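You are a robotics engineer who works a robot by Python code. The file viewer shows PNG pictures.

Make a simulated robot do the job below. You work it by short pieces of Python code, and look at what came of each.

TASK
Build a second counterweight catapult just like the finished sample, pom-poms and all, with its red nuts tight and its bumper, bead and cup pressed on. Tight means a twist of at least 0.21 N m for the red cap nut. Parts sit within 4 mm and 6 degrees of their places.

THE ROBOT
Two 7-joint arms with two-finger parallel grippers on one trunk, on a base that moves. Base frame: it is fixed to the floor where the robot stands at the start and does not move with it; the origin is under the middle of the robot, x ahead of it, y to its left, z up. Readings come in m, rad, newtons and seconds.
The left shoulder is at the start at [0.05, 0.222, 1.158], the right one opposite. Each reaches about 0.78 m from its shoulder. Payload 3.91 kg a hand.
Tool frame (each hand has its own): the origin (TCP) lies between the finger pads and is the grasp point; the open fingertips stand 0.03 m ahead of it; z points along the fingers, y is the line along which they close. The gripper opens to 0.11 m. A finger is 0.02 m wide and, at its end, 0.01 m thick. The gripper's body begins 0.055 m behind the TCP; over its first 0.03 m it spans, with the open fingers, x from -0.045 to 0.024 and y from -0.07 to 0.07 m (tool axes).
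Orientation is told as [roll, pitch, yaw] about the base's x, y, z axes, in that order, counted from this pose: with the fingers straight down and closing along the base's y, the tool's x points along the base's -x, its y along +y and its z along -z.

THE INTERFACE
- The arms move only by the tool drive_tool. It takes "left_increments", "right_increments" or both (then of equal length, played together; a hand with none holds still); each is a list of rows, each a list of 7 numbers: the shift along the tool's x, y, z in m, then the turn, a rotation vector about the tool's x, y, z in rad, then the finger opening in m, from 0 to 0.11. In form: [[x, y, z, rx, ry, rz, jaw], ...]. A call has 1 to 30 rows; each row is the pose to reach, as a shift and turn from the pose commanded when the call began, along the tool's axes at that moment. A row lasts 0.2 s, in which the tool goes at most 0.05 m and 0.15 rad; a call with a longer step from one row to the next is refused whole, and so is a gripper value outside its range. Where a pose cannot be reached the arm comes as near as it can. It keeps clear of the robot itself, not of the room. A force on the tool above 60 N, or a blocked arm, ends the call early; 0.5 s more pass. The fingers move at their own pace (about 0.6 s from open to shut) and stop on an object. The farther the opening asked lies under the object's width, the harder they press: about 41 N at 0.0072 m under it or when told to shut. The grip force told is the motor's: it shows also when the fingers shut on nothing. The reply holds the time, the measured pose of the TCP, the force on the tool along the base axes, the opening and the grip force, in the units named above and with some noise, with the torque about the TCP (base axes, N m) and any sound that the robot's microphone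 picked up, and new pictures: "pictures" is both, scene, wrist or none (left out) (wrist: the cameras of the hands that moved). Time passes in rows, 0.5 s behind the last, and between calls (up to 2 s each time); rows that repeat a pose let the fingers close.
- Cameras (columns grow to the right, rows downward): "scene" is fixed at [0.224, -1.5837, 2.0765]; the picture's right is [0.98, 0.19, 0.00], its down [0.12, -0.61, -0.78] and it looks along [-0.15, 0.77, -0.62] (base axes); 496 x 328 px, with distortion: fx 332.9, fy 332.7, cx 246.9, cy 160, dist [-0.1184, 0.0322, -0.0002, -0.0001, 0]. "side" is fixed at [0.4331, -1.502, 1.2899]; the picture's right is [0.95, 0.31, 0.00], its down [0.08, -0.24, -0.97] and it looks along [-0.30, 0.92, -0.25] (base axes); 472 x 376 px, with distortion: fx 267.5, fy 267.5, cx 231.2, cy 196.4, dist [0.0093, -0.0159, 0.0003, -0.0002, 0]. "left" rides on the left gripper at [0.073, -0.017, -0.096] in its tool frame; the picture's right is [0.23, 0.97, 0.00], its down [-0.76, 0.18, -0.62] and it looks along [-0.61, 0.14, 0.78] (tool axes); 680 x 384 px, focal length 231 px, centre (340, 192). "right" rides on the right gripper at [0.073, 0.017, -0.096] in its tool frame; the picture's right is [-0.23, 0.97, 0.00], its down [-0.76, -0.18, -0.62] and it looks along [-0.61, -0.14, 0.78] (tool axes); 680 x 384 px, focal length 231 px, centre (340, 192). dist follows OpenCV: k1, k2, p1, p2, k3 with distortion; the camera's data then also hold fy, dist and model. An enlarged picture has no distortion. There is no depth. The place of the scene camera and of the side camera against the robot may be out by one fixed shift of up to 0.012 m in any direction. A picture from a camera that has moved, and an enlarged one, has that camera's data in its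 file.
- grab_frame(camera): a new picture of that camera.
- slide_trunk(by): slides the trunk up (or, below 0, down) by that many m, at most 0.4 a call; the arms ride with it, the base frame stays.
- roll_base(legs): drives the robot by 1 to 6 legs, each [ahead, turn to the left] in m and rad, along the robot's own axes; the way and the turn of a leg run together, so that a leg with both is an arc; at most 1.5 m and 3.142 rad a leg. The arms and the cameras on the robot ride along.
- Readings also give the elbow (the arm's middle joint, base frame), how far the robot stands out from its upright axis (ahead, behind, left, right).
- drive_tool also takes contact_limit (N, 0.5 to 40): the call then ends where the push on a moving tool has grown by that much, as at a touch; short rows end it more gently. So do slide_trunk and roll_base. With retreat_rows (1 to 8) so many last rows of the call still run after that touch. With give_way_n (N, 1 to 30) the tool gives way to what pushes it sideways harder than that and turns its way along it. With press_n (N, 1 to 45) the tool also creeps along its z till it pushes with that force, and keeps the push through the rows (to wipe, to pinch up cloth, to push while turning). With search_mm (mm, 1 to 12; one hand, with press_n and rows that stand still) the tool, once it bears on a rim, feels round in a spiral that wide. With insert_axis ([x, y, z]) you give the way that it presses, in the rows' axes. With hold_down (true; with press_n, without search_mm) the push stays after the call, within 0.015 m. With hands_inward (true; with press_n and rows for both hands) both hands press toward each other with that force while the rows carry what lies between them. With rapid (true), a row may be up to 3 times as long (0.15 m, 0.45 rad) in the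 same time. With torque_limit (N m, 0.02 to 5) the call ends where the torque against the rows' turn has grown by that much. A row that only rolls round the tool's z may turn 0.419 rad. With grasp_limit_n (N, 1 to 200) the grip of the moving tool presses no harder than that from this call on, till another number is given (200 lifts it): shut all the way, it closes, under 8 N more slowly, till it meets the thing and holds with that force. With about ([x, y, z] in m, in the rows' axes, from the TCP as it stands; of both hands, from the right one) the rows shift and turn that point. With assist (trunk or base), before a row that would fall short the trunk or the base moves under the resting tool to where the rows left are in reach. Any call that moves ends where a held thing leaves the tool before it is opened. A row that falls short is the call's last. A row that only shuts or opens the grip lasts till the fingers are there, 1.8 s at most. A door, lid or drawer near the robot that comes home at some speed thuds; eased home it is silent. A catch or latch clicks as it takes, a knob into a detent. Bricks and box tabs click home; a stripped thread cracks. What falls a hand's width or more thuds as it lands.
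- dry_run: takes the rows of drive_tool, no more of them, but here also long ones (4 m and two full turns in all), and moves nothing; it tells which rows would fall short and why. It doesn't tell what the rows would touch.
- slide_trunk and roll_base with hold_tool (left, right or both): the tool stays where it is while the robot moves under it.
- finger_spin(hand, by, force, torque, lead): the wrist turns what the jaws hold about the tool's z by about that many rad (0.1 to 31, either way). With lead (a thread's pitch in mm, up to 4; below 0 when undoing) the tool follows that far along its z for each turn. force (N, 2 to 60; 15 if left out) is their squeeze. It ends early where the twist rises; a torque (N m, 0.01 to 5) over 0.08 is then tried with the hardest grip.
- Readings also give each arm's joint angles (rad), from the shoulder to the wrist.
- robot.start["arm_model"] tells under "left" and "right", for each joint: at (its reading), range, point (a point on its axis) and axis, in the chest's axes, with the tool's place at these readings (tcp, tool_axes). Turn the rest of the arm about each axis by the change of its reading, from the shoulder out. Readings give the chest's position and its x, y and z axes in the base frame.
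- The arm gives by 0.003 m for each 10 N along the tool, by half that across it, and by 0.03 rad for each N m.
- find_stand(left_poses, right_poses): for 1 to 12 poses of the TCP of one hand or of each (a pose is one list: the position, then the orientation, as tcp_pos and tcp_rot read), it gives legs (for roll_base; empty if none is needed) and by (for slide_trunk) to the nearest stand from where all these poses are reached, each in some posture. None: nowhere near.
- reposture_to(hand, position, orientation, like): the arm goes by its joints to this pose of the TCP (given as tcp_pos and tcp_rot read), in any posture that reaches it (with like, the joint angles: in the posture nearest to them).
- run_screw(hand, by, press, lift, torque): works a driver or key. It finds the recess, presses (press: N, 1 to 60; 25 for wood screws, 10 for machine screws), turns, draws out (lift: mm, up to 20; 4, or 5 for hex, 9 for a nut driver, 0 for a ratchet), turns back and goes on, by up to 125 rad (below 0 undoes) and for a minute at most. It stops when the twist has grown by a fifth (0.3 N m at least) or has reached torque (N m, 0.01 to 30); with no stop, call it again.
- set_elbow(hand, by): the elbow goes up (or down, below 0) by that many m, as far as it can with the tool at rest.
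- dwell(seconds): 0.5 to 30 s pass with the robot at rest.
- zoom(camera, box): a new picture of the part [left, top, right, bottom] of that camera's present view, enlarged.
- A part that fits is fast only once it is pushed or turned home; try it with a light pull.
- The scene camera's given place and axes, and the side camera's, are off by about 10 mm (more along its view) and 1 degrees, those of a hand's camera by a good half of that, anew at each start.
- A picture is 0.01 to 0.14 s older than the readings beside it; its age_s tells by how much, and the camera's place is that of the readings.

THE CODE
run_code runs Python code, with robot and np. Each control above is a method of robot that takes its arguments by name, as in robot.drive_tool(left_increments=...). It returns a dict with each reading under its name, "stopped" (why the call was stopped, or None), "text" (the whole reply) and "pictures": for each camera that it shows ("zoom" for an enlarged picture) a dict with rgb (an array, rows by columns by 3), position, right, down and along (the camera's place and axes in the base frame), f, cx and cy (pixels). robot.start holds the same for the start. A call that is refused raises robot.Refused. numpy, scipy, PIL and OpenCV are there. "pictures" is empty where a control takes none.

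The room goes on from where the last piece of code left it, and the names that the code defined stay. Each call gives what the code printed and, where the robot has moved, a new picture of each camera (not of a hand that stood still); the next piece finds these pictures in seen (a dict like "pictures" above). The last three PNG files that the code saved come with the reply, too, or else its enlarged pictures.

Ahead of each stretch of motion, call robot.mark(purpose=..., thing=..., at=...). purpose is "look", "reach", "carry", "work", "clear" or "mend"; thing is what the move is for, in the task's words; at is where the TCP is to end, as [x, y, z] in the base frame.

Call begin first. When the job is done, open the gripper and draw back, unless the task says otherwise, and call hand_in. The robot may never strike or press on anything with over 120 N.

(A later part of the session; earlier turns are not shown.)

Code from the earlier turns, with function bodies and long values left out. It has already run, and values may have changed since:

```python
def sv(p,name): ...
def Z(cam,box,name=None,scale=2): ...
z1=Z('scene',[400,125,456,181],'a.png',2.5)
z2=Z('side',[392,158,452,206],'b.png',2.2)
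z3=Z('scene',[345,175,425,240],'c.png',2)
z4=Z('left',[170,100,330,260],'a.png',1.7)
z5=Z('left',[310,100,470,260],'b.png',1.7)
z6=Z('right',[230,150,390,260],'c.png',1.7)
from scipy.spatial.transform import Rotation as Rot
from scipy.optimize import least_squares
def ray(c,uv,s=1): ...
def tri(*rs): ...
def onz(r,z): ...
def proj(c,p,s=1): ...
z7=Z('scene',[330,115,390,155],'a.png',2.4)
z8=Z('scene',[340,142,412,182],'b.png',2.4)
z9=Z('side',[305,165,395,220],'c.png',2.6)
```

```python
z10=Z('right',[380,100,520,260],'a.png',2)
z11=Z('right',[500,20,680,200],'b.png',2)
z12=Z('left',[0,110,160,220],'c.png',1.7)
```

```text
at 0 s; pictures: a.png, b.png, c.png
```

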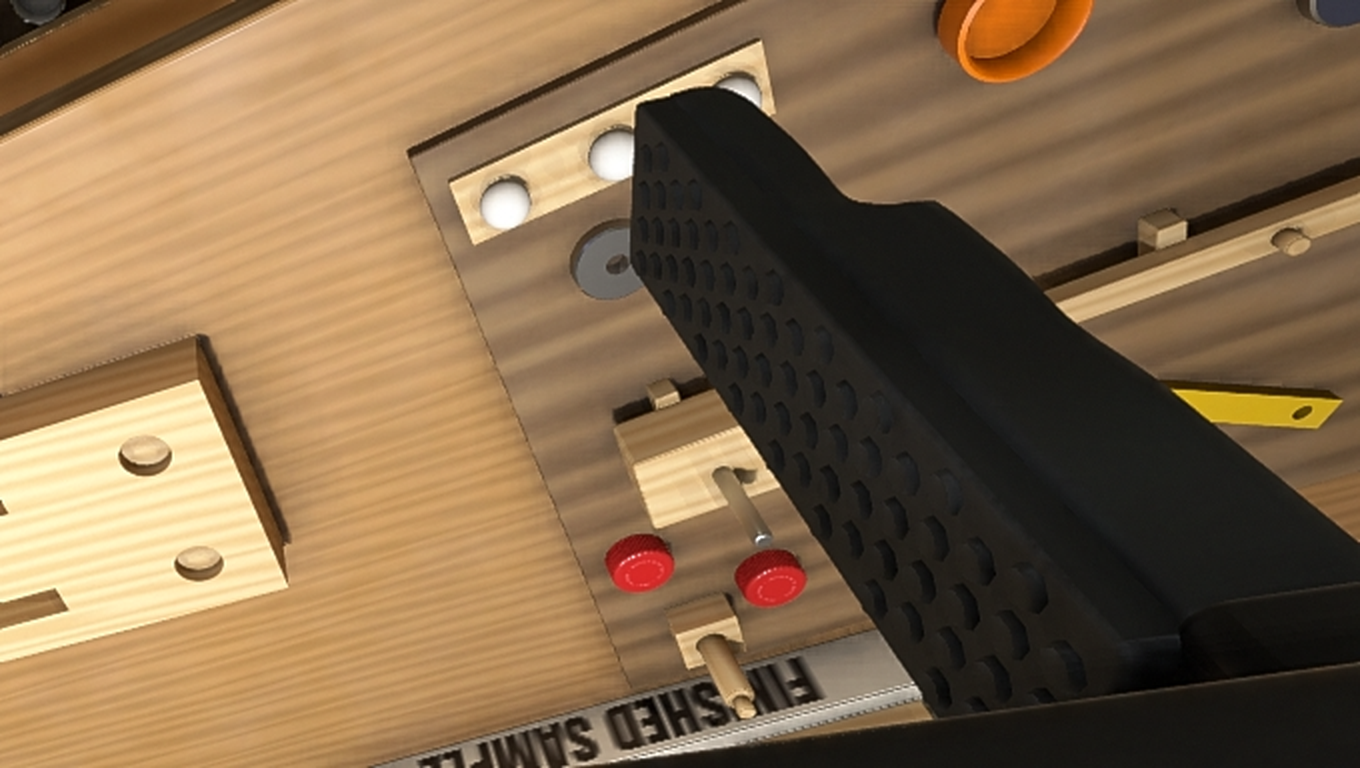

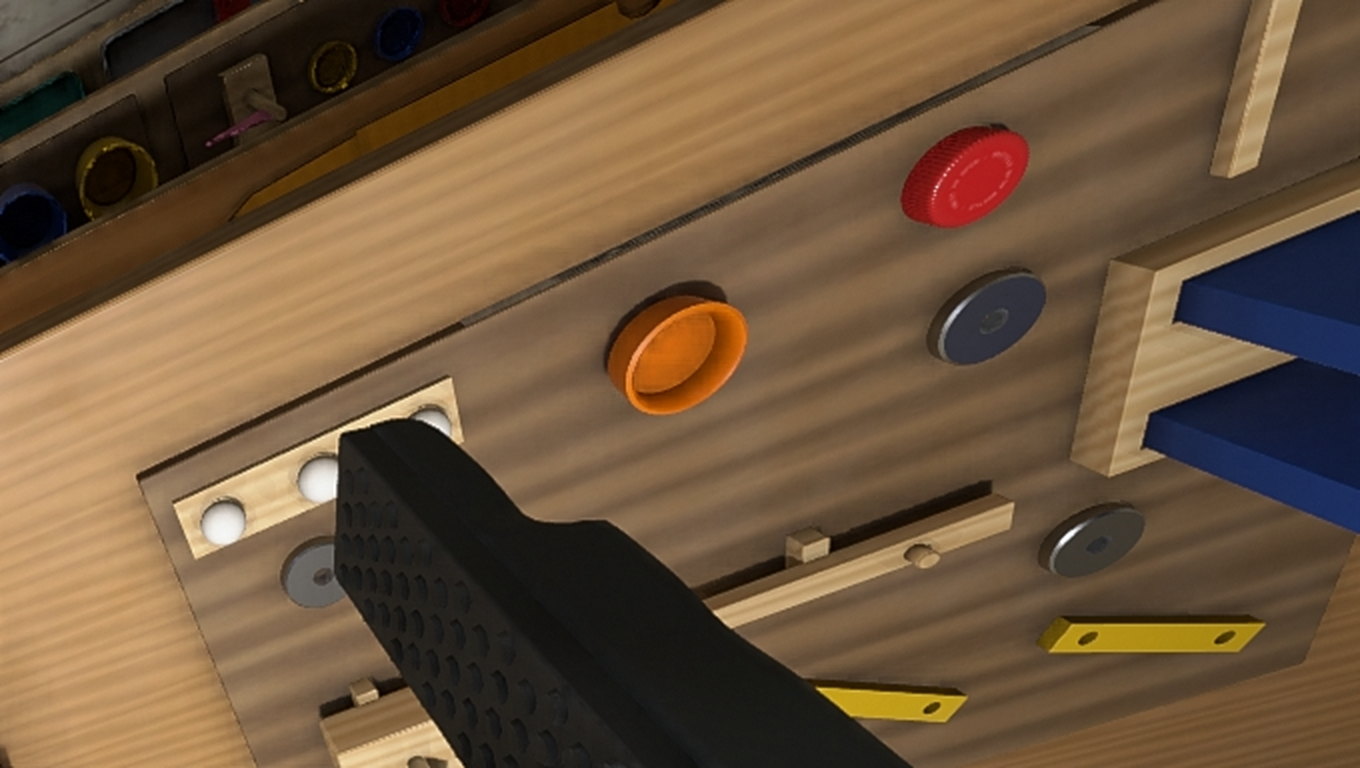

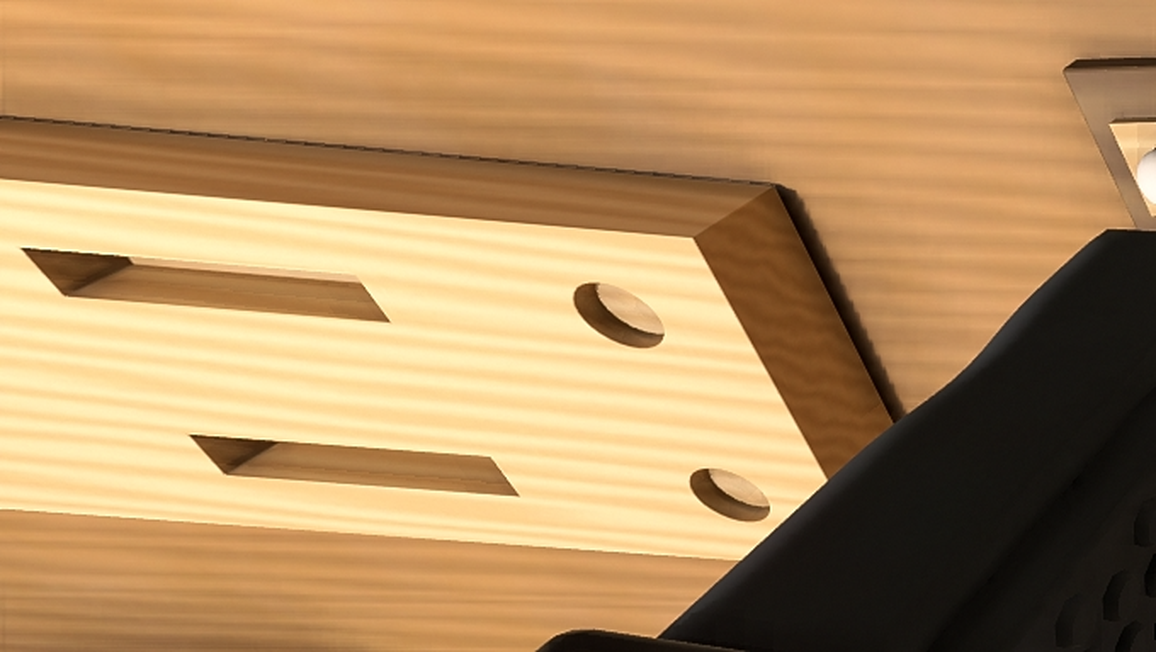

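```python
VIEWS={}; OBS=[]; LEVEL={}
def addview(vid,cam,c,s):
    VIEWS[vid]=dict(cam=cam,c={k:(np.array(v) if k in('position','right','down','along') else v) for k,v in c.items()},s=s)
def ob(vid,sig=1.5,**pts):
    for n,uv in pts.items():
        for o in list(OBS):
            if o[0]==vid and o[1]==n: OBS.remove(o)
        OBS.append((vid,n,np.array(uv,float),sig))
for vid,cam,c,s in [('z1','scene',z1,2.5),('z2','side',z2,2.2),('z3','scene',z3,2),('z4','left',z4,1.7),('z5','left',z5,1.7),('z6','right',z6,1.7),('z7','scene',z7,2.4),('z8','scene',z8,2.4),('z9','side',z9,2.6),('z10','right',z10,2),('z11','right',z11,2),('z12','left',z12,1.7)]: addview(vid,cam,c,s)
ob('z3',c1=(249,112),c2=(487,124),c3=(647,545),c4=(375,528),hole=(483,457),d1=(317,156),d2=(446,163),s1a=(332,246),s1b=(362,248),s1c=(404,374),s1d=(373,372),s2a=(463,253),s2b=(493,255),s2c=(540,381),s2d=(509,379),c1bot=(237,153))
ob('z6',c1=(815,173),c2=(925,428),c3=(263,601),hole=(277,478),d1=(747,266),d2=(814,399),s1a=(561,309),s1b=(578,337),s1c=(362,400),s1d=(340,373),s2a=(637,430),s2b=(653,457),s2c=(450,511),s2d=(430,487),c1bot=(811,117))
ob('z12',c1=(694,238),c1bot=(775,185),d1=(618,315),d2=(730,494),s1a=(357,275),s1b=(390,322),s1c=(66,295),s1d=(20,248),s2a=(490,456),s2b=(520,496),s2c=(226,474),s2d=(189,435),t1=(1063,68),pb1=(1110,123))
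ob('z9',sig=2,c1=(469,728),c2=(855,744),d1=(579,763),d2=(793,772),s1a=(608,830),s1b=(659,831),s1c=(738,932),s1d=(684,930),s2a=(827,841),s2b=(878,843),s2c=(975,944),s2d=(920,942),c1bot=(459,819),
   t1=(267,709),t2=(1206,712),pb1=(300,686),pb2=(376,686),pom1=(327,657),pom2=(295,626),pom3=(265,597),w1=(423,643),w2=(890,584),w3=(267,486),n1=(406,599),n2=(900,656),n3=(941,617),n4=(142,485),
   pin=(678,462),posttop=(1055,523),peg=(478,455),cup=(230,515),stA1=(282,216),stA2=(243,192),stB1=(399,215),stB2=(356,191),blkA=(640,583),blkB=(751,582),yA1=(701,517),yA2=(721,486),yB1=(637,456),yB2=(653,427))
ob('z8',sig=2,t1=(129,632),t2=(1102,594),pb1=(166,600),pb2=(248,598),pb3=(76,403),pom1=(198,556),pom2=(163,483),pom3=(129,412),w1=(298,503),w2=(800,339),w3=(124,109),w4=(407,26),n1=(281,413),n2=(798,531),n3=(848,433),
   pin=(596,322),posttop=(981,390),peg=(367,101),cup=(91,248),blkA=(541,465),blkB=(654,461),yA1=(591,178),yA2=(625,98),yB1=(538,16),tipA=(319,68),tipB=(351,67),rk1=(94,30),rk2=(309,27))
ob('z7',sig=2,w3=(344,574),w4=(686,473),n4=(177,593),stA1=(402,178),stA2=(344,77),stB1=(564,173),stB2=(503,73),yA1=(910,657),yA2=(951,561),yB1=(846,461),yB2=(871,368),tipA=(581,524),tipB=(620,522),peg=(639,565),rk1=(309,478),rk2=(568,472),t3=(950,312))
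ob('z4',t1=(289,88),pb1=(321,124),pb3=(593,118),pom1=(364,163),n1=(584,271),n4=(992,140),w3=(1021,261),w2=(743,569),w4=(1106,467),n3=(636,566),pin=(506,517),peg=(963,430),cup=(760,186),blkA=(460,424),blkB=(486,485),yA1=(915,518),yA2=(1007,556),yB1=(1110,538),tipA=(1031,410),tipB=(1030,430))
ob('z5',n4=(421,140),w3=(450,261),w4=(539,467),yB1=(539,538),yB2=(627,569),stA1=(638,455),stB1=(618,551),stB2=(770,548),rk1=(541,269),t3=(688,605),t4=(843,57))
ob('z10',t1=(408,155),pb1=(449,182),pb2=(473,245),pb3=(762,40),pom1=(505,203),w1=(618,264),n2=(641,570),n3=(773,585),pin=(762,540),posttop=(745,711),blkA=(634,463),blkB=(656,529),peg=(1296,243),yA2=(1302,412))
ob('z11',n4=(974,180),w3=(993,320),w4=(1098,544),cup=(686,358),peg=(927,558),tipA=(1014,502),tipB=(1011,527),yA2=(932,707),yB1=(1088,638),yB2=(1224,637),rk1=(1154,271),rk2=(1110,476),t3=(1305,662))
ob('z1',sig=3,S_pomcup=(580,153),S_pom=(382,440),S_n1=(558,348),S_n2=(633,447),S_n3=(730,346),S_ub1=(438,550),S_ub2=(535,691),S_ub3=(573,691),S_b1=(745,643),S_b2=(853,640),S_b3=(822,683),S_b4=(715,686),S_tip=(499,122),S_axle=(548,452))
ob('z2',sig=3,S_pomcup=(274,140),S_pom=(90,575),S_n1=(290,298),S_n2=(414,340),S_n3=(530,299),S_ub1=(183,642),S_ub2=(350,722),S_ub3=(404,723),S_b1=(622,510),S_b2=(779,512),S_b3=(746,598),S_b4=(590,598),S_tip=(168,163),S_axle=(295,406))
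LEVEL={'plate':'c1 c2 c3 c4 hole d1 d2 s1a s1b s1c s1d s2a s2b s2c s2d'.split(),'tray':'t1 t2 t3 t4'.split(),'wash':'w1 w2 w3 w4'.split(),'nut':'n1 n2 n3 n4'.split(),'strap':'yA1 yA2 yB1 yB2'.split(),'stud':'stA1 stA2 stB1 stB2'.split(),'pom':'pom1 pom2 pom3'.split()}
CAMS=['scene','side','left','right']
CAL={c:np.zeros(6) for c in CAMS}
def corr(c,cal,dv=None):
    Rm=np.stack([c['right'],c['down'],c['along']],1)
    U,_,Vt=np.linalg.svd(Rm); Rm=U@Vt
    p=np.array(c['position'])+Rm@cal[:3]; Rm=Rm@Rot.from_rotvec(cal[3:6]).as_matrix()
    if dv is not None: p=p+dv[:3]; Rm=Rot.from_rotvec(dv[3:]).as_matrix()@Rm
    d=dict(c); d.update(position=p,right=Rm[:,0],down=Rm[:,1],along=Rm[:,2]); return d
def V(vid): v=VIEWS[vid]; return corr(v['c'],CAL[v['cam']])
def vray(vid,uv): return ray(V(vid),uv,VIEWS[vid]['s'])
def vproj(vid,p): return proj(V(vid),p,VIEWS[vid]['s'])
PTS={}; EXTRA=[]
def BA(verbose=True):
    names=sorted({o[1] for o in OBS})
    lv={n:g for g,l in LEVEL.items() for n in l}
    names=[n for n in names if sum(o[1]==n for o in OBS)>=2 or n in lv]
    obs=[o for o in OBS if o[1] in names]
    for n in names:
        if n not in PTS:
            rs=[vray(o[0],o[2]) for o in obs if o[1]==n]
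            PTS[n]=tri(*rs)[0] if len(rs)>1 else onz(rs[0],0.85)
    idx={n:i for i,n in enumerate(names)}
    x0=np.concatenate([CAL[c] for c in CAMS]+[PTS[n] for n in names])
    byv={}
    for o in obs: byv.setdefault(o[0],[]).append(o)
    pre={v:(np.array([idx[o[1]] for o in l]),np.array([o[2] for o in l]),np.array([o[3] for o in l])) for v,l in byv.items()}
    def f(x,det=False):
        cal={c:x[6*i:6*i+6] for i,c in enumerate(CAMS)}; P=x[24:].reshape(-1,3); r=[]; dd=[]
        for v,(ii,uv,sg) in pre.items():
            w=VIEWS[v]; e=proj(corr(w['c'],cal[w['cam']]),P[ii],w['s'])-uv
            r.append((e/sg[:,None]).ravel())
            if det: dd+= [(v,names[i],ee) for i,ee in zip(ii,e)]
        if det: return dd
        for c in CAMS:
            r.append(cal[c]/(np.array([.012]*3+[.012]*3) if c in('scene','side') else np.array([.004]*3+[.007]*3)))
        for g,l in LEVEL.items():
            z=np.array([P[idx[n],2] for n in l if n in idx]); r.append((z-z.mean())/0.0002)
        for e in EXTRA: r.append(np.atleast_1d(e(lambda n:P[idx[n]],cal)))
        return np.concatenate(r)
    s=least_squares(f,x0,loss='soft_l1',f_scale=2,x_scale=0.001)
    for i,c in enumerate(CAMS): CAL[c]=s.x[6*i:6*i+6].copy()
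    for n in names: PTS[n]=s.x[24+3*idx[n]:27+3*idx[n]].copy()
    cov=np.linalg.pinv(s.jac.T@s.jac); sd=np.sqrt(np.diag(cov))
    for i,c in enumerate(CAMS): print(c,CAL[c],'sd',sd[6*i:6*i+6])
    dd=f(s.x,True); print('rms',np.sqrt(np.mean([e@e for _,_,e in dd])))
    for v,n,e in dd:
        if np.hypot(*e)>3.5: print(' big',v,n,e.round(1))
    if verbose:
        for n in names: print(n,PTS[n],sd[24+3*idx[n]:27+3*idx[n]])
BA()
```

```text
scene [ 0.0017 -0.0082  0.0044  0.009  -0.0083 -0.0079] sd [0.0063 0.0048 0.0093 0.0017 0.0031 0.0028]
side [-0.0015 -0.0113 -0.0117 -0.0143  0.0068  0.0123] sd [0.0058 0.0042 0.008  0.0014 0.0035 0.002 ]
left [-0.0002 -0.0015 -0.0033  0.0008  0.0041  0.0014] sd [0.0032 0.0029 0.0033 0.0024 0.0028 0.0029]
right [ 0.0014 -0.      0.0049  0.0045 -0.0039  0.0027] sd [0.0028 0.0028 0.0032 0.0025 0.0027 0.0029]
rms 1.2760356780510023
 big z9 yA1 [-10.1   0.2]
 big z4 w4 [3.7 0.5]
S_axle [0.8919 0.004  1.0092] [0.0048 0.0051 0.0039]
S_b1 [ 0.9405 -0.0987  1.005 ] [0.0049 0.005  0.0039]
S_b2 [ 0.9802 -0.0879  1.0044] [0.0052 0.0051 0.0039]
S_b3 [ 0.9791 -0.0823  0.9791] [0.0052 0.0051 0.004 ]
S_b4 [ 0.9398 -0.092   0.9788] [0.005 0.005 0.004]
S_n1 [0.8955 0.0381 1.0349] [0.0048 0.0052 0.0038]
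S_n2 [ 0.9091 -0.0244  1.0352] [0.0048 0.0051 0.0038]
S_n3 [0.9615 0.053  1.035 ] [0.0051 0.0054 0.0038]
S_pom [0.8768 0.1168 0.9292] [0.0048 0.0056 0.0042]
S_pomcup [0.9113 0.1286 1.0688] [0.0049 0.0056 0.0037]
S_tip [0.8947 0.171  1.0542] [0.0049 0.0057 0.0038]
S_ub1 [0.8861 0.0481 0.9257] [0.0048 0.0054 0.0042]
S_ub2 [ 0.9057 -0.0383  0.926 ] [0.0048 0.0052 0.0042]
S_ub3 [ 0.9201 -0.0352  0.926 ] [0.0049 0.0052 0.0042]
blkA [ 0.6384 -0.0056  0.9   ] [0.0036 0.0032 0.0039]
blkB [0.6787 0.0044 0.9006] [0.0038 0.0032 0.0039]
c1 [ 0.5643 -0.1747  0.887 ] [0.0034 0.003  0.0039]
c1bot [ 0.5641 -0.1749  0.8535] [0.0034 0.003  0.004 ]
c2 [ 0.692  -0.1583  0.887 ] [0.0038 0.0032 0.0039]
c3 [ 0.7305 -0.4538  0.8871] [0.0041 0.0038 0.0039]
c4 [ 0.6034 -0.4698  0.8871] [0.0037 0.0037 0.0039]
cup [0.4875 0.1199 0.8837] [0.0033 0.0032 0.004 ]
d1 [ 0.5978 -0.2057  0.8871] [0.0035 0.0031 0.0039]
d2 [ 0.6665 -0.1964  0.8871] [0.0037 0.0031 0.0039]
hole [ 0.6599 -0.4128  0.8871] [0.0038 0.0036 0.0039]
n1 [0.5564 0.0444 0.872 ] [0.0034 0.0032 0.004 ]
n2 [0.7358 0.0102 0.8721] [0.004  0.0034 0.004 ]
n3 [0.7615 0.0739 0.8721] [0.0041 0.0035 0.004 ]
n4 [0.451  0.2104 0.872 ] [0.0034 0.0035 0.004 ]
pb1 [ 0.5123 -0.0654  0.8644] [0.0033 0.0029 0.004 ]
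pb2 [ 0.5409 -0.0584  0.8648] [0.0034 0.003  0.004 ]
pb3 [0.4836 0.0456 0.8636] [0.0033 0.0031 0.004 ]
peg [0.5967 0.2339 0.8891] [0.0037 0.0037 0.004 ]
pin [0.6516 0.0294 0.9412] [0.0037 0.0032 0.0038]
pom1 [ 0.5224 -0.0466  0.8714] [0.0033 0.003  0.004 ]
pom2 [ 0.512  -0.0061  0.8714] [0.0033 0.0033 0.004 ]
pom3 [0.5013 0.0343 0.8714] [0.0033 0.0034 0.004 ]
posttop [0.7902 0.043  0.9215] [0.0042 0.0035 0.0039]
rk1 [0.4949 0.2778 0.8794] [0.0036 0.0039 0.0041]
rk2 [0.5812 0.3032 0.8772] [0.0039 0.0043 0.0042]
s1a [ 0.6004 -0.2749  0.8871] [0.0035 0.0032 0.0039]
s1b [ 0.6159 -0.2731  0.8871] [0.0035 0.0032 0.0039]
s1c [ 0.6278 -0.3622  0.887 ] [0.0036 0.0034 0.0039]
s1d [ 0.6123 -0.3648  0.8871] [0.0036 0.0034 0.0039]
s2a [ 0.6669 -0.2665  0.887 ] [0.0037 0.0032 0.0039]
s2b [ 0.6828 -0.2641  0.8871] [0.0038 0.0033 0.0039]
s2c [ 0.6945 -0.3533  0.8871] [0.0038 0.0035 0.0039]
s2d [ 0.679  -0.3559  0.8871] [0.0038 0.0034 0.0039]
stA1 [0.5062 0.3051 0.9836] [0.0036 0.0039 0.0036]
stA2 [0.4897 0.3665 0.9837] [0.0037 0.0044 0.0037]
stB1 [0.5588 0.3189 0.9836] [0.0038 0.004  0.0036]
stB2 [0.5425 0.3793 0.9837] [0.0038 0.0043 0.0037]
t1 [ 0.5008 -0.0788  0.8586] [0.0032 0.0029 0.004 ]
t2 [0.8445 0.014  0.8586] [0.0045 0.0039 0.004 ]
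t3 [0.7264 0.4646 0.8586] [0.0046 0.0049 0.004 ]
t4 [0.3817 0.372  0.8586] [0.0036 0.0042 0.004 ]
tipA [0.5821 0.266  0.8815] [0.0038 0.0039 0.004 ]
tipB [0.5947 0.2695 0.8817] [0.0038 0.0039 0.004 ]
w1 [ 0.5609 -0.0036  0.8682] [0.0034 0.0031 0.004 ]
w2 [0.7537 0.1366 0.8682] [0.0042 0.0037 0.004 ]
w3 [0.5068 0.2399 0.8682] [0.0035 0.0036 0.004 ]
w4 [0.623  0.3243 0.8682] [0.004  0.0041 0.004 ]
yA1 [0.6872 0.2288 0.8683] [0.004  0.0038 0.004 ]
yA2 [0.7061 0.2891 0.8683] [0.0042 0.004  0.004 ]
yB1 [0.6772 0.3437 0.8683] [0.0041 0.0042 0.004 ]
yB2 [0.6913 0.4051 0.8683] [0.0043 0.0045 0.004 ]
at 0 s; pictures: none, as the robot has not moved
```

```python
z13=Z('side',[170,130,400,350],'a.png',2.4)
z14=Z('scene',[210,100,400,290],'b.png',2.6)
addview('z13','side',z13,2.4); addview('z14','scene',z14,2.6)
addview('L0','left',robot.start['pictures']['left'],1); addview('R0','right',robot.start['pictures']['right'],1)
for uv in [(575,78),(300,74),(20,71)]: print(onz(vray('L0',uv),0.853))
for uv in [(70,244),(300,138),(560,13)]: print(onz(vray('R0',uv),0.853))
```

```text
[0.2896 0.527  0.853 ]
[0.3821 0.1115 0.853 ]
[ 0.4755 -0.3012  0.853 ]
[ 0.6231 -0.965   0.853 ]
[ 0.4739 -0.2503  0.853 ]
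[0.3809 0.1623 0.853 ]
at 0 s; pictures: a.png, b.png
```

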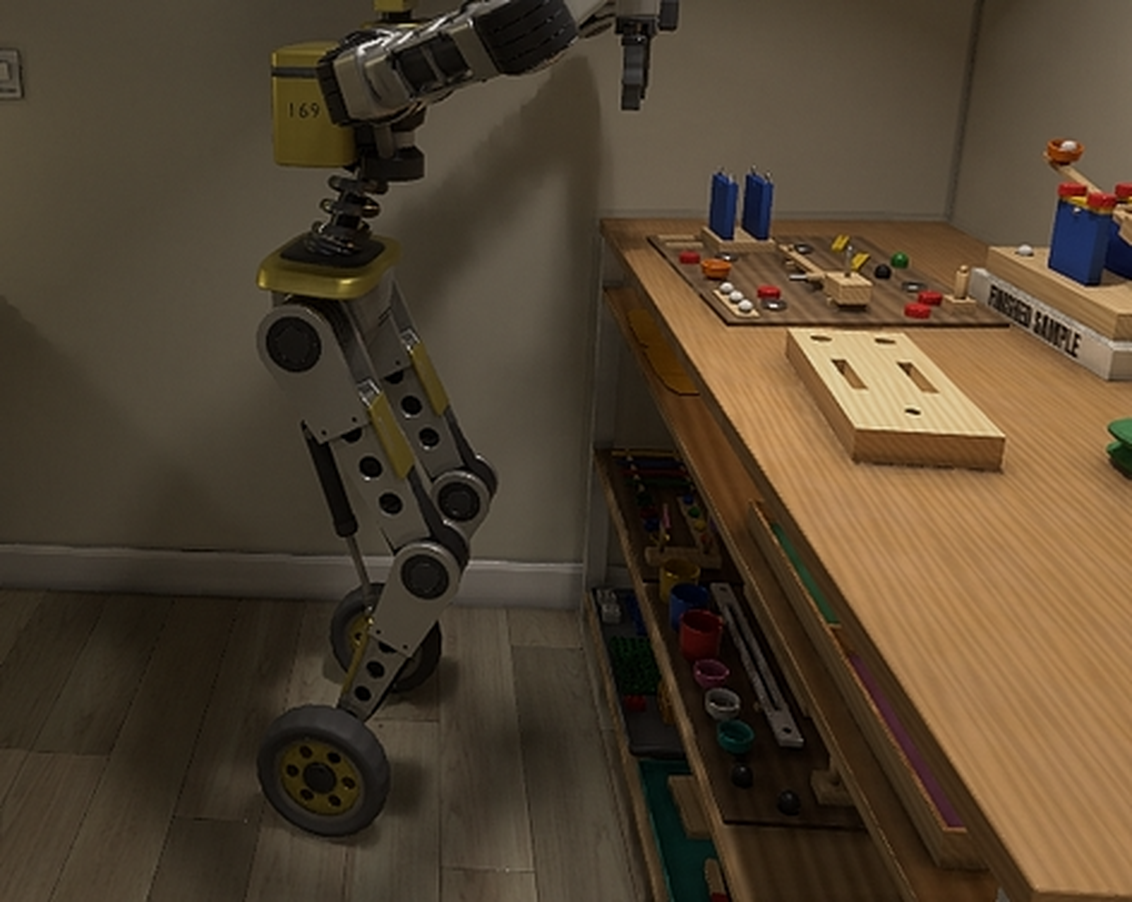

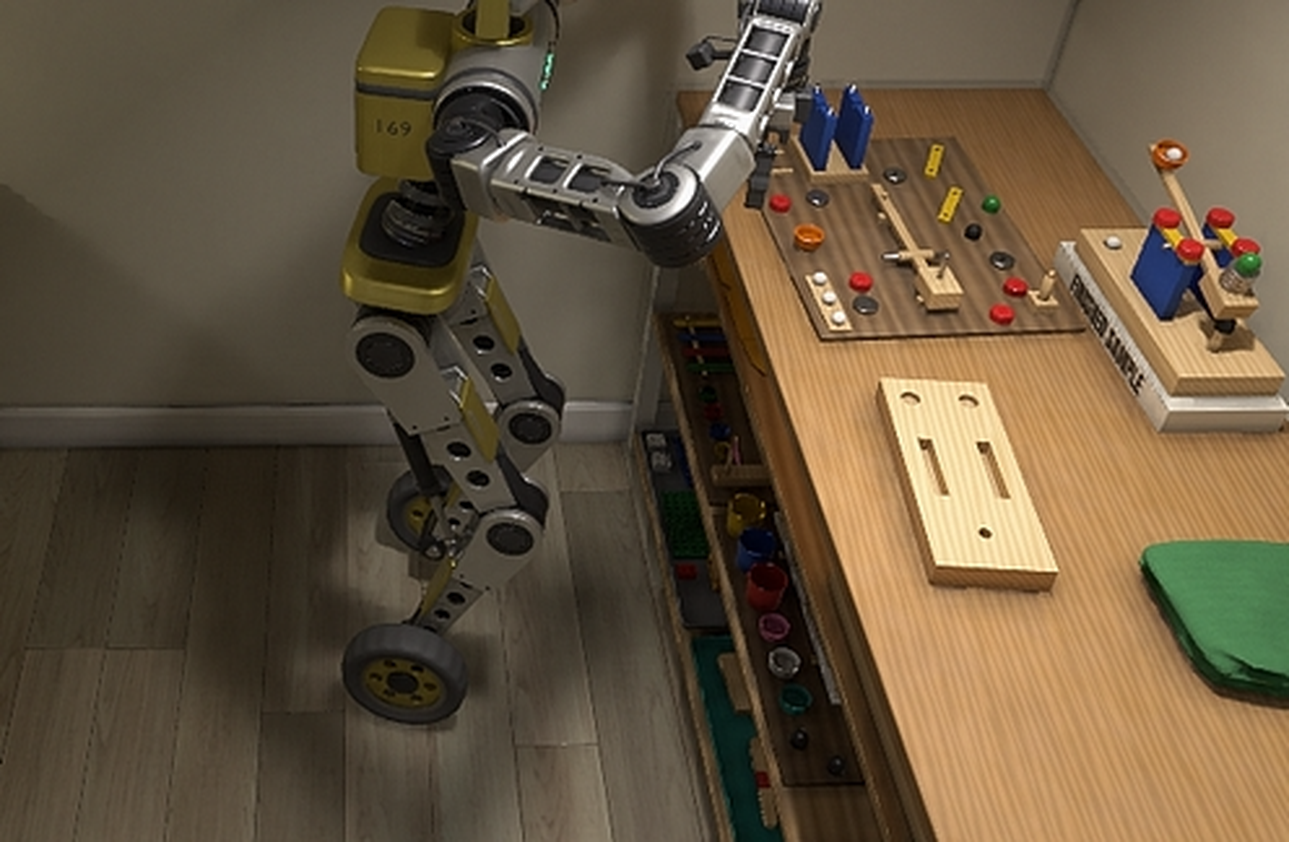

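```python
for n,a,b in [('kneeR',(423,575),(511,536)),('kneeL',(458,499),(529,424)),('wheelR',(318,777),(403,683)),('hipR',(294,344),(384,355)),('tabcorner',(601,220),(678,92)),('tabback',(947,219),(1047,89))]:
    print(n,*tri(vray('z13',a),vray('z14',b)))
print(onz(vray('z13',(468,560)),0.43))
def pose(p,yaw=0,pitch=0,roll=0): return [float(x) for x in p]+[roll,pitch,yaw]
tests={'post':(0.79,0.043,0.92),'bead':(0.785,0.265,0.89),'yB':(0.685,0.375,0.89),'upA':(0.5,0.336,0.97),'hole':(0.66,-0.413,0.93),'n4':(0.45,0.21,0.89),'slot2':(0.68,-0.31,1.03)}
for h in ['left','right']:
    for n,p in tests.items():
        r=robot.find_stand(**{h+'_poses':[pose(p)]}); print(h,n,r['text'][:200])
r=robot.find_stand(right_poses=[pose(p) for p in tests.values()]); print(r['text'])
r=robot.find_stand(left_poses=[pose(p) for p in tests.values()]); print(r['text'])
```

```text
kneeR [ 0.1219 -0.1604  0.4763] [0.0019, 0.0019]
kneeL [0.1203 0.0823 0.4742] [0.0, 0.0]
wheelR [-0.0283 -0.201   0.1327] [0.0009, 0.0009]
hipR [-0.0654 -0.166   0.8048] [0.0014, 0.0014]
tabcorner [0.2907 0.5343 0.8475] [0.0002, 0.0002]
tabback [0.8903 0.6502 0.8587] [0.0007, 0.0007]
[ 0.1588 -0.0253  0.43  ]
left post legs: [[0.0, -0.983], [0.2704, 0.0], [0.0, -0.065]]
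by: 0.0
left bead legs: [[0.0, 0.785], [0.1061, 0.0], [0.0, -1.833]]
by: -0.1
left yB legs: [[0.0, 0.785], [0.1061, 0.0], [0.0, -1.309]]
by: -0.1
left upA legs: []
by: 0.0
left hole legs: [[0.0, -1.19], [0.4039, 0.0], [0.0, 0.929]]
by: 0.0
left n4 legs: []
by: 0.0
left slot2 legs: [[0.0, -0.983], [0.2704, 0.0], [0.0, 0.459]]
by: 0.0
right post legs: [[0.0, 0.785], [0.1061, 0.0], [0.0, 0.262]]
by: 0.0
right bead legs: [[0.0, 0.785], [0.1061, 0.0], [0.0, 0.785]]
by: -0.1
right yB legs: [[0.0, 0.785], [0.1061, 0.0], [0.0, 0.785]]
by: 0.0
right upA legs: [[0.0, -1.571], [-0.075, 0.0], [0.0, 2.618]]
by: 0.0
right hole legs: [[0.0, -0.983], [0.2704, 0.0], [0.0, 0.983]]
by: 0.0
right n4 legs: [[0.0, 0.785], [0.1061, 0.0], [0.0, -0.524]]
by: 0.0
right slot2 legs: [[0.0, -0.785], [0.1061, 0.0], [0.0, 1.309]]
by: 0.0
legs: None
by: None
legs: None
by: None
at 0 s; pictures: scene, side
```

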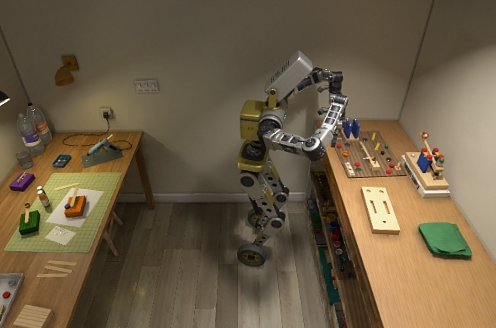

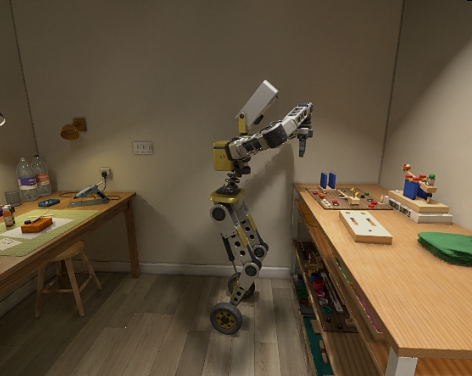

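```python
print('wall',[onz(vray('z14',uv),0.0) for uv in [(20,450),(300,447),(620,443)]])
AM=robot.start['arm_model']
def fk(h,q,full=False):
    m=AM[h]; T=np.eye(4); pts=[];axs=[]
    for i in range(7):
        a=np.array(m['axis'][i]);a=a/np.linalg.norm(a);p=np.array(m['point'][i])
        pts.append(T[:3,:3]@p+T[:3,3]); axs.append(T[:3,:3]@a)
        Ri=Rot.from_rotvec(a*(q[i]-m['at'][i])).as_matrix(); Ti=np.eye(4);Ti[:3,:3]=Ri;Ti[:3,3]=p-Ri@p;T=T@Ti
    p=T[:3,:3]@np.array(m['tcp'])+T[:3,3]; Rm=T[:3,:3]@np.array(m['tool_axes']).T
    return (p,Rm,np.array(pts),np.array(axs)) if full else (p,Rm)
R0=np.diag([-1.,1,-1])
def rpy2R(r): return Rot.from_euler('xyz',r).as_matrix()@R0
def R2rpy(Rm): return Rot.from_matrix(Rm@R0.T).as_euler('xyz')
def Rz(a): return Rot.from_euler('z',a).as_matrix()
def ik(h,p,Rm,stand,q0=None,zc=1.157,n=150):
    # stand=(x,y,heading)
    Rb=Rz(stand[2]); pl=Rb.T@(np.array(p)-np.array([stand[0],stand[1],zc])); Rl=Rb.T@Rm
    rg=np.array(AM[h]['range']); q=np.array(AM[h]['at'] if q0 is None else q0,float)
    for it in range(n):
        pp,RR,pts,axs=fk(h,q,True)
        e=np.concatenate([pl-pp,0.2*Rot.from_matrix(Rl@RR.T).as_rotvec()])
        if np.linalg.norm(e)<1e-4: break
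        J=np.concatenate([np.cross(axs,pp-pts).T,0.2*axs.T])
        free=np.ones(7,bool)
        for _ in range(3):
            Jf=J*free; dq=Jf.T@np.linalg.solve(Jf@Jf.T+1e-4*np.eye(6),e)
            bad=((q<=rg[:,0]+0.021)&(dq<0))|((q>=rg[:,1]-0.021)&(dq>0))
            if not (bad&free).any(): break
            free&=~bad
        q=np.clip(q+dq*min(1,0.2/np.abs(dq).max()),rg[:,0]+0.02,rg[:,1]-0.02)
    return q,np.linalg.norm(e),Rb@pts[3]+np.array([stand[0],stand[1],zc])
TH=np.arctan(0.226)
def uv2xy(u,v): return (Rz(TH)@np.array([u,v,0]))[:2]
def xy2uv(p): return (Rz(-TH)@np.array([p[0],p[1],0]))[:2]
bead=tri(vray('z8',(758,140)),vray('z4',(954,600)),vray('z9',(841,503)));bump=tri(vray('z8',(692,241)),vray('z4',(844,547)),vray('z9',(784,541)));print(bead,bump)
T={'post':(0.79,0.043,0.93),'bead':(*bead[0][:2],0.89),'bump':(*bump[0][:2],0.89),'yB':(0.685,0.375,0.89),'upA':(0.5,0.336,0.97),'upAhi':(0.5,0.336,1.08),'hole':(0.66,-0.413,0.96),'n4':(0.45,0.21,0.89),'pom1':(0.522,-0.047,0.89),'slot2':(0.68,-0.31,1.12),'nutx':(0.62,-0.35,1.07),'pinhi':(0.657,-0.39,1.13)}
for (u,v,hd) in [(0.125,-0.21,-45),(0.125,-0.19,-50),(0.125,-0.17,-55),(0.125,-0.16,-60)]:
    st=(*uv2xy(u,v),TH+np.radians(hd)); print(u,v,hd,np.array(st))
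    sh=Rz(st[2])@np.array([0.05,0.222,0])+np.array([st[0],st[1],1.157])
    for n,p in T.items():
        q,e,el=ik('left',p,rpy2R([0,0,TH+np.pi/2]),st); print('  ',n,round(np.linalg.norm(np.array(p)+[0,0,0.19]-sh),3),round(e,4),q.round(2),el.round(2))
```

```text
wall [array([-0.9177,  0.285 ,  0.    ]), array([-0.3607,  0.4095,  0.    ]), array([0.2793, 0.5544, 0.    ])]
(array([0.7542, 0.2681, 0.8691]), [0.0003, 0.0008, 0.0004]) (array([0.7204, 0.1928, 0.8689]), [0.0003, 0.0003, 0.0003])
0.125 -0.21 -45 [ 0.1682 -0.1773 -0.5631]
   post 0.466 0.0 [ 1.49  1.4  -1.6   1.44 -1.57  1.46 -0.74] [0.54 0.19 1.15]
   bead 0.517 0.0001 [ 1.53  1.68 -1.83  1.12 -1.44  1.31 -1.36] [0.48 0.24 1.15]
   bump 0.45 0.0001 [ 1.51  1.78 -1.78  1.53 -1.55  1.3  -1.04] [0.45 0.26 1.16]
   yB 0.535 0.0 [ 1.74  1.88 -1.95  0.99 -1.5   1.37 -1.67] [0.42 0.27 1.14]
   upA 0.392 0.0021 [ 2.04  2.55 -1.5   1.81 -1.89  1.99 -1.6 ] [0.25 0.25 1.05]
   upAhi 0.408 0.0 [ 1.57  2.5  -1.19  1.74 -1.5   1.94 -1.53] [0.24 0.27 1.17]
   hole 0.517 0.0 [ 1.6   0.24 -1.64  1.12 -1.52  1.52  0.1 ] [ 0.6  -0.13  1.16]
   n4 0.268 0.0 [ 0.86  2.54 -1.86  2.33 -1.57  0.67 -1.09] [0.27 0.24 1.31]
   pom1 0.21 0.0109 [ 1.14  1.58 -1.53  2.49 -1.85  1.34  0.16] [0.5  0.23 1.15]
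   slot2 0.483 0.0 [ 1.91  0.53 -1.59  1.35 -1.32  1.78  0.05] [ 0.61 -0.04  1.24]
   nutx 0.455 0.0 [ 1.84  0.45 -1.62  1.51 -1.33  1.66  0.27] [ 0.61 -0.06  1.23]
   pinhi 0.523 0.0 [ 1.92  0.25 -1.6   1.08 -1.3   1.78  0.06] [ 0.59 -0.12  1.26]
0.125 -0.19 -50 [ 0.1638 -0.1578 -0.6504]
   post 0.457 0.0 [ 1.51  1.5  -1.62  1.5  -1.57  1.45 -0.7 ] [0.55 0.2  1.15]
   bead 0.507 0.0 [ 1.61  1.81 -1.87  1.19 -1.48  1.32 -1.33] [0.47 0.25 1.15]
   bump 0.44 0.0 [ 1.56  1.9  -1.81  1.58 -1.57  1.31 -1.01] [0.45 0.27 1.15]
   yB 0.525 0.0001 [ 1.8   2.03 -1.9   1.07 -1.6   1.42 -1.64] [0.42 0.27 1.12]
   upA 0.383 0.0286 [ 1.93  2.55 -1.48  1.73 -1.82  1.99 -1.57] [0.27 0.27 1.08]
   upAhi 0.4 0.0162 [ 1.58  2.55 -1.19  1.72 -1.52  1.99 -1.51] [0.26 0.28 1.16]
   hole 0.515 0.0001 [ 1.59  0.31 -1.64  1.14 -1.53  1.53  0.13] [ 0.61 -0.13  1.16]
   n4 0.26 0.0 [ 0.59  2.53 -1.92  2.36 -1.49  0.37 -1.09] [0.34 0.22 1.35]
   pom1 0.203 0.0165 [ 1.03  1.63 -1.44  2.49 -1.83  1.31  0.2 ] [0.52 0.22 1.16]
   slot2 0.479 0.0 [ 1.91  0.61 -1.59  1.37 -1.33  1.8   0.09] [ 0.62 -0.04  1.24]
   nutx 0.453 0.0 [ 1.84  0.52 -1.62  1.52 -1.34  1.67  0.3 ] [ 0.62 -0.06  1.23]
   pinhi 0.521 0.0 [ 1.91  0.33 -1.61  1.09 -1.31  1.79  0.09] [ 0.6  -0.11  1.25]
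0.125 -0.17 -55 [ 0.1594 -0.1383 -0.7377]
   post 0.449 0.0 [ 1.52  1.6  -1.64  1.54 -1.57  1.45 -0.67] [0.55 0.21 1.15]
   bead 0.499 0.0 [ 1.68  1.94 -1.89  1.25 -1.54  1.36 -1.3 ] [0.47 0.26 1.14]
   bump 0.432 0.0001 [ 1.61  2.01 -1.84  1.63 -1.6   1.33 -0.99] [0.45 0.27 1.15]
   yB 0.517 0.0 [ 1.85  2.16 -1.84  1.12 -1.69  1.47 -1.62] [0.41 0.28 1.11]
   upA 0.377 0.0547 [ 1.84  2.55 -1.48  1.64 -1.76  1.99 -1.54] [0.3  0.28 1.1 ]
   upAhi 0.393 0.0481 [ 1.52  2.55 -1.22  1.62 -1.49  1.99 -1.51] [0.29 0.29 1.18]
   hole 0.513 0.0 [ 1.59  0.39 -1.63  1.15 -1.53  1.53  0.15] [ 0.62 -0.13  1.16]
   n4 0.253 0.0 [ 0.46  2.53 -2.    2.39 -1.43  0.19 -1.1 ] [0.39 0.2  1.36]
   pom1 0.196 0.0212 [ 0.94  1.68 -1.38  2.49 -1.81  1.27  0.23] [0.54 0.22 1.17]
   slot2 0.476 0.0 [ 1.91  0.68 -1.59  1.39 -1.35  1.81  0.12] [ 0.63 -0.03  1.24]
   nutx 0.451 0.0 [ 1.84  0.59 -1.62  1.53 -1.35  1.68  0.33] [ 0.63 -0.06  1.22]
   pinhi 0.519 0.0 [ 1.91  0.4  -1.61  1.11 -1.33  1.8   0.12] [ 0.61 -0.11  1.25]
0.125 -0.16 -60 [ 0.1572 -0.1285 -0.8249]
   post 0.441 0.0 [ 1.55  1.73 -1.67  1.58 -1.57  1.45 -0.67] [0.55 0.21 1.16]
   bead 0.496 0.0 [ 1.75  2.07 -1.88  1.27 -1.61  1.41 -1.31] [0.47 0.26 1.13]
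   bump 0.428 0.0 [ 1.67  2.14 -1.85  1.65 -1.64  1.37 -1.01] [0.45 0.27 1.14]
   yB 0.517 0.0 [ 1.89  2.28 -1.77  1.13 -1.77  1.52 -1.65] [0.42 0.27 1.1 ]
   upA 0.38 0.0793 [ 1.76  2.55 -1.49  1.49 -1.73  1.99 -1.6 ] [0.33 0.28 1.11]
   upAhi 0.396 0.0771 [ 1.44  2.55 -1.27  1.45 -1.47  1.99 -1.59] [0.33 0.28 1.19]
   hole 0.502 0.0 [ 1.59  0.51 -1.63  1.22 -1.54  1.53  0.19] [ 0.63 -0.13  1.16]
   n4 0.256 0.0001 [ 0.45  2.55 -2.13  2.38 -1.21  0.11 -1.34] [0.41 0.19 1.37]
   pom1 0.187 0.0279 [ 0.82  1.79 -1.32  2.49 -1.78  1.17  0.22] [0.55 0.21 1.19]
   slot2 0.466 0.0 [ 1.91  0.79 -1.58  1.45 -1.36  1.83  0.16] [ 0.64 -0.03  1.23]
   nutx 0.44 0.0 [ 1.84  0.7  -1.62  1.58 -1.36  1.7   0.37] [ 0.64 -0.07  1.22]
   pinhi 0.509 0.0001 [ 1.92  0.51 -1.6   1.18 -1.34  1.81  0.16] [ 0.62 -0.11  1.25]
at 0 s; pictures: none, as the robot has not moved
```

```python
T.update(pom3=(0.501,0.034,0.89),n1=(0.556,0.044,0.89),w1=(0.561,-0.004,0.89),cuptop=(0.63,-0.18,1.12))
T.pop('pom1')
for (u,v,hd,zc) in [(0.135,-0.24,-30,1.187),(0.135,-0.23,-33,1.187),(0.135,-0.225,-36,1.187),(0.135,-0.22,-40,1.187)]:
    st=(*uv2xy(u,v),TH+np.radians(hd)); print(u,v,hd,np.array(st))
    sh=Rz(st[2])@np.array([0.05,0.222,0])+np.array([st[0],st[1],zc])
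    for n,p in T.items():
        q,e,el=ik('left',p,rpy2R([0,0,TH+np.pi/2]),st,zc=zc); print('  ',n,round(np.linalg.norm(np.array(p)+[0,0,0.19]-sh),3),round(e,4),q.round(2),el.round(2))
```

```text
0.135 -0.24 -30 [ 0.1846 -0.2043 -0.3013]
   post 0.499 0.0 [ 1.43  1.01 -1.58  1.25 -1.6   1.43 -0.81] [0.54 0.17 1.16]
   bead 0.543 0.0 [ 1.33  1.27 -1.65  0.92 -1.43  1.28 -1.42] [0.48 0.23 1.16]
   bump 0.479 0.0 [ 1.35  1.39 -1.67  1.37 -1.55  1.25 -1.07] [0.45 0.25 1.17]
   yB 0.554 0.0001 [ 1.37  1.44 -1.82  0.81 -1.27  1.23 -1.73] [0.44 0.26 1.17]
   upA 0.399 0.0 [ 1.68  2.22 -1.69  1.78 -1.64  1.56 -1.48] [0.22 0.28 1.17]
   upAhi 0.407 0.0 [ 1.66  2.16 -1.32  1.75 -1.56  1.89 -1.47] [0.23 0.28 1.18]
   hole 0.545 0.0001 [ 1.54 -0.1  -1.67  0.9  -1.54  1.48 -0.05] [ 0.56 -0.14  1.18]
   n4 0.286 0.0 [ 1.48  2.29 -1.97  2.26 -1.83  1.17 -1.04] [0.19 0.27 1.2 ]
   slot2 0.503 0.0001 [ 1.85  0.24 -1.6   1.22 -1.33  1.7  -0.05] [ 0.58 -0.04  1.27]
   nutx 0.476 0.0001 [ 1.79  0.17 -1.63  1.39 -1.35  1.59  0.17] [ 0.58 -0.06  1.25]
   pinhi 0.541 0.0 [ 1.87 -0.04 -1.61  0.93 -1.29  1.71 -0.06] [ 0.56 -0.12  1.27]
   pom3 0.233 0.0 [ 1.29  1.63 -1.82  2.46 -1.98  1.24 -0.15] [0.39 0.28 1.18]
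   n1 0.284 0.0 [ 1.32  1.56 -1.76  2.27 -1.86  1.24 -0.29] [0.41 0.27 1.18]
   w1 0.284 0.0 [ 1.32  1.39 -1.74  2.27 -1.88  1.29 -0.12] [0.45 0.25 1.17]
   cuptop 0.394 0.0 [ 1.89  0.71 -1.57  1.81 -1.28  1.72  0.07] [0.57 0.1  1.26]
0.135 -0.23 -33 [ 0.1824 -0.1946 -0.3537]
   post 0.491 0.0 [ 1.43  1.08 -1.58  1.3  -1.6   1.42 -0.78] [0.54 0.18 1.16]
   bead 0.535 0.0 [ 1.34  1.36 -1.69  0.99 -1.42  1.26 -1.39] [0.48 0.24 1.17]
   bump 0.471 0.0 [ 1.36  1.46 -1.7   1.42 -1.54  1.24 -1.04] [0.45 0.26 1.17]
   yB 0.546 0.0 [ 1.43  1.53 -1.9   0.89 -1.27  1.21 -1.69] [0.44 0.26 1.18]
   upA 0.392 0.0 [ 1.72  2.3  -1.69  1.82 -1.67  1.58 -1.48] [0.22 0.28 1.16]
   upAhi 0.4 0.0001 [ 1.65  2.24 -1.31  1.78 -1.55  1.89 -1.46] [0.23 0.29 1.18]
   hole 0.542 0.0001 [ 1.54 -0.05 -1.67  0.92 -1.54  1.48 -0.02] [ 0.57 -0.14  1.18]
   n4 0.279 0.0 [ 1.49  2.38 -1.99  2.29 -1.85  1.18 -1.04] [0.19 0.27 1.2 ]
   slot2 0.499 0.0 [ 1.85  0.29 -1.6   1.25 -1.33  1.7  -0.02] [ 0.59 -0.04  1.27]
   nutx 0.473 0.0 [ 1.79  0.21 -1.63  1.4  -1.36  1.59  0.19] [ 0.59 -0.06  1.25]
   pinhi 0.539 0.0 [ 1.87  0.   -1.61  0.95 -1.3   1.71 -0.03] [ 0.57 -0.12  1.27]
   pom3 0.225 0.0 [ 1.29  1.68 -1.83  2.49 -2.    1.22 -0.11] [0.4  0.28 1.19]
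   n1 0.276 0.0 [ 1.33  1.61 -1.78  2.3  -1.88  1.23 -0.26] [0.41 0.27 1.18]
   w1 0.276 0.0 [ 1.32  1.44 -1.75  2.3  -1.89  1.28 -0.08] [0.46 0.25 1.17]
   cuptop 0.389 0.0 [ 1.9   0.76 -1.57  1.83 -1.28  1.72  0.1 ] [0.58 0.1  1.26]
0.135 -0.225 -36 [ 0.1813 -0.1897 -0.4061]
   post 0.482 0.0 [ 1.43  1.16 -1.59  1.35 -1.59  1.41 -0.75] [0.54 0.19 1.17]
   bead 0.528 0.0001 [ 1.37  1.44 -1.74  1.04 -1.4   1.23 -1.37] [0.48 0.24 1.17]
   bump 0.464 0.0 [ 1.38  1.54 -1.73  1.46 -1.53  1.22 -1.04] [0.46 0.26 1.18]
   yB 0.541 0.0 [ 1.51  1.62 -1.98  0.93 -1.27  1.2  -1.69] [0.44 0.27 1.18]
   upA 0.389 0.0 [ 1.75  2.39 -1.68  1.83 -1.69  1.62 -1.49] [0.22 0.27 1.15]
   upAhi 0.397 0.0 [ 1.65  2.32 -1.31  1.79 -1.55  1.9  -1.48] [0.23 0.28 1.18]
   hole 0.535 0.0 [ 1.54  0.02 -1.66  0.98 -1.54  1.48  0.02] [ 0.58 -0.14  1.18]
   n4 0.276 0.0 [ 1.51  2.47 -2.01  2.3  -1.86  1.19 -1.07] [0.19 0.27 1.19]
   slot2 0.491 0.0 [ 1.85  0.36 -1.6   1.3  -1.34  1.71  0.01] [ 0.6  -0.04  1.27]
   nutx 0.466 0.0 [ 1.79  0.27 -1.63  1.44 -1.36  1.59  0.22] [ 0.6  -0.06  1.25]
   pinhi 0.532 0.0 [ 1.87  0.07 -1.61  1.01 -1.31  1.71  0.01] [ 0.58 -0.12  1.27]
   pom3 0.218 0.005 [ 1.17  1.74 -1.75  2.49 -1.99  1.18 -0.11] [0.41 0.28 1.2 ]
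   n1 0.268 0.0 [ 1.33  1.69 -1.8   2.33 -1.89  1.22 -0.24] [0.42 0.27 1.19]
   w1 0.268 0.0 [ 1.32  1.51 -1.77  2.33 -1.9   1.26 -0.07] [0.47 0.25 1.17]
   cuptop 0.381 0.0 [ 1.9   0.82 -1.57  1.87 -1.28  1.73  0.13] [0.58 0.1  1.26]
0.135 -0.22 -40 [ 0.1802 -0.1848 -0.4759]
   post 0.472 0.0001 [ 1.43  1.28 -1.61  1.41 -1.58  1.39 -0.73] [0.55 0.19 1.17]
   bead 0.522 0.0 [ 1.41  1.55 -1.82  1.09 -1.38  1.21 -1.37] [0.48 0.24 1.18]
   bump 0.456 0.0 [ 1.41  1.65 -1.79  1.5  -1.53  1.2  -1.03] [0.46 0.26 1.18]
   yB 0.537 0.0 [ 1.62  1.74 -2.06  0.97 -1.32  1.21 -1.68] [0.43 0.27 1.18]
   upA 0.388 0.0 [ 1.79  2.49 -1.65  1.83 -1.73  1.67 -1.53] [0.22 0.26 1.14]
   upAhi 0.396 0.0 [ 1.67  2.42 -1.3   1.8  -1.57  1.92 -1.51] [0.24 0.27 1.17]
   hole 0.524 0.0 [ 1.54  0.12 -1.66  1.07 -1.55  1.48  0.08] [ 0.6  -0.13  1.18]
   n4 0.274 0.0 [ 1.4   2.55 -2.    2.31 -1.84  1.09 -1.08] [0.2  0.26 1.22]
   slot2 0.48 0.0 [ 1.85  0.45 -1.6   1.37 -1.34  1.72  0.06] [ 0.61 -0.03  1.26]
   nutx 0.455 0.0 [ 1.79  0.36 -1.63  1.5  -1.37  1.6   0.27] [ 0.61 -0.06  1.25]
   pinhi 0.521 0.0 [ 1.87  0.17 -1.61  1.1  -1.31  1.71  0.06] [ 0.59 -0.11  1.27]
   pom3 0.21 0.0117 [ 1.03  1.82 -1.66  2.49 -1.98  1.11 -0.12] [0.42 0.27 1.21]
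   n1 0.259 0.0 [ 1.34  1.79 -1.84  2.36 -1.9   1.19 -0.24] [0.42 0.27 1.19]
   w1 0.258 0.0001 [ 1.32  1.6  -1.8   2.37 -1.92  1.24 -0.05] [0.47 0.25 1.18]
   cuptop 0.369 0.0 [ 1.91  0.91 -1.57  1.92 -1.28  1.75  0.17] [0.6  0.1  1.25]
at 0 s; pictures: none, as the robot has not moved
```

```python
S={'last':robot.start}
LOG=[]
def upd(r):
    if 'left_tcp_pos' in r: S['last']=r
    LOG.append({k:v for k,v in r.items() if k!='pictures'})
    return r
def P(h): return np.array(S['last'][h+'_tcp_pos'])
def RR(h): return rpy2R(S['last'][h+'_tcp_rot'])
def show(r,hs=('left',)):
    print('t',r['time_s'],'stopped',r['stopped'])
    for h in hs: print(' ',h,np.array(r[h+'_tcp_pos']),np.array(r[h+'_tcp_rot']),'F',r[h+'_wrist_force'],'T',r[h+'_wrist_torque'],'w',r[h+'_gripper_width'],'g',r[h+'_grip_force'],'q',r[h+'_joint angles'])
    ex=[l for l in r['text'].split('\n') if not any(l.startswith(k) for k in ('time_s','left_','right_','trunk travel','robot x','stands out','chest'))]
    if ex: print('  >>',ex)
robot.mark(purpose='reach',thing='the parts on the bench',at=[0.586,-0.162,1.175])
r=upd(robot.slide_trunk(by=0.03)); show(r,('left','right'))
r=upd(robot.roll_base(legs=[[0,-0.824],[0.269,0],[0,0.474]])); print(r['text'])
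```

```text
t 1.1 stopped None
  left [0.3649 0.1709 1.1749] [ 0.    -0.002  0.002] F [-0.2, 0.1, -0.4] T [-0.01, 0.03, -0.03] w 0.1101 g 0.0 q [1.854, 0.784, -1.288, 1.934, -1.19, 1.936, -1.89]
  right [ 0.3745 -0.1486  1.1935] [ 0.001 -0.002  0.001] F [-0.8, -0.3, -0.4] T [0.0, 0.0, 0.0] w 0.1101 g 0.0 q [1.895, 0.686, -1.295, 1.838, -1.175, 1.951, -1.876]
time_s: 9.5
left_tcp_pos: [0.527, -0.3295, 1.1747]
left_tcp_rot: [0.0, -0.002, -0.838]
left_wrist_force: [-0.4, -0.6, 0.4]
left_wrist_torque: [0.02, 0.01, -0.01]
left_gripper_width: 0.1101
left_grip_force: 0.1
left_joint angles: [1.854, 0.782, -1.288, 1.932, -1.19, 1.936, -1.89]
left_elbow: [0.6428, -0.088, 1.2533]
right_tcp_pos: [0.2957, -0.5502, 1.1939]
right_tcp_rot: [0.0, -0.001, -0.837]
right_wrist_force: [0.0, 0.5, -0.1]
right_wrist_torque: [0.02, 0.01, -0.01]
right_gripper_width: 0.1101
right_grip_force: 0.1
right_joint angles: [1.897, 0.684, -1.293, 1.836, -1.175, 1.953, -1.876]
right_elbow: [0.0462, -0.6418, 1.2699]
trunk travel left (down, up): [-0.429, 0.053]
robot x, y, heading: [0.1581, -0.1737, -0.836]
stands out: [0.42, 0.293, 0.484, 0.462]
chest position: [0.1537, -0.1709, 1.187]
chest axes: [[0.6689, -0.7434, 0.0], [0.7434, 0.6689, 0.0], [0.0, 0.0, 1.0]]
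stops so far: 1
stopped in leg 2: the robot was blocked (the scanner: something stands in the base's way); the commanded pose is now the measured one
at 9 s; pictures: scene, right, left, side
```

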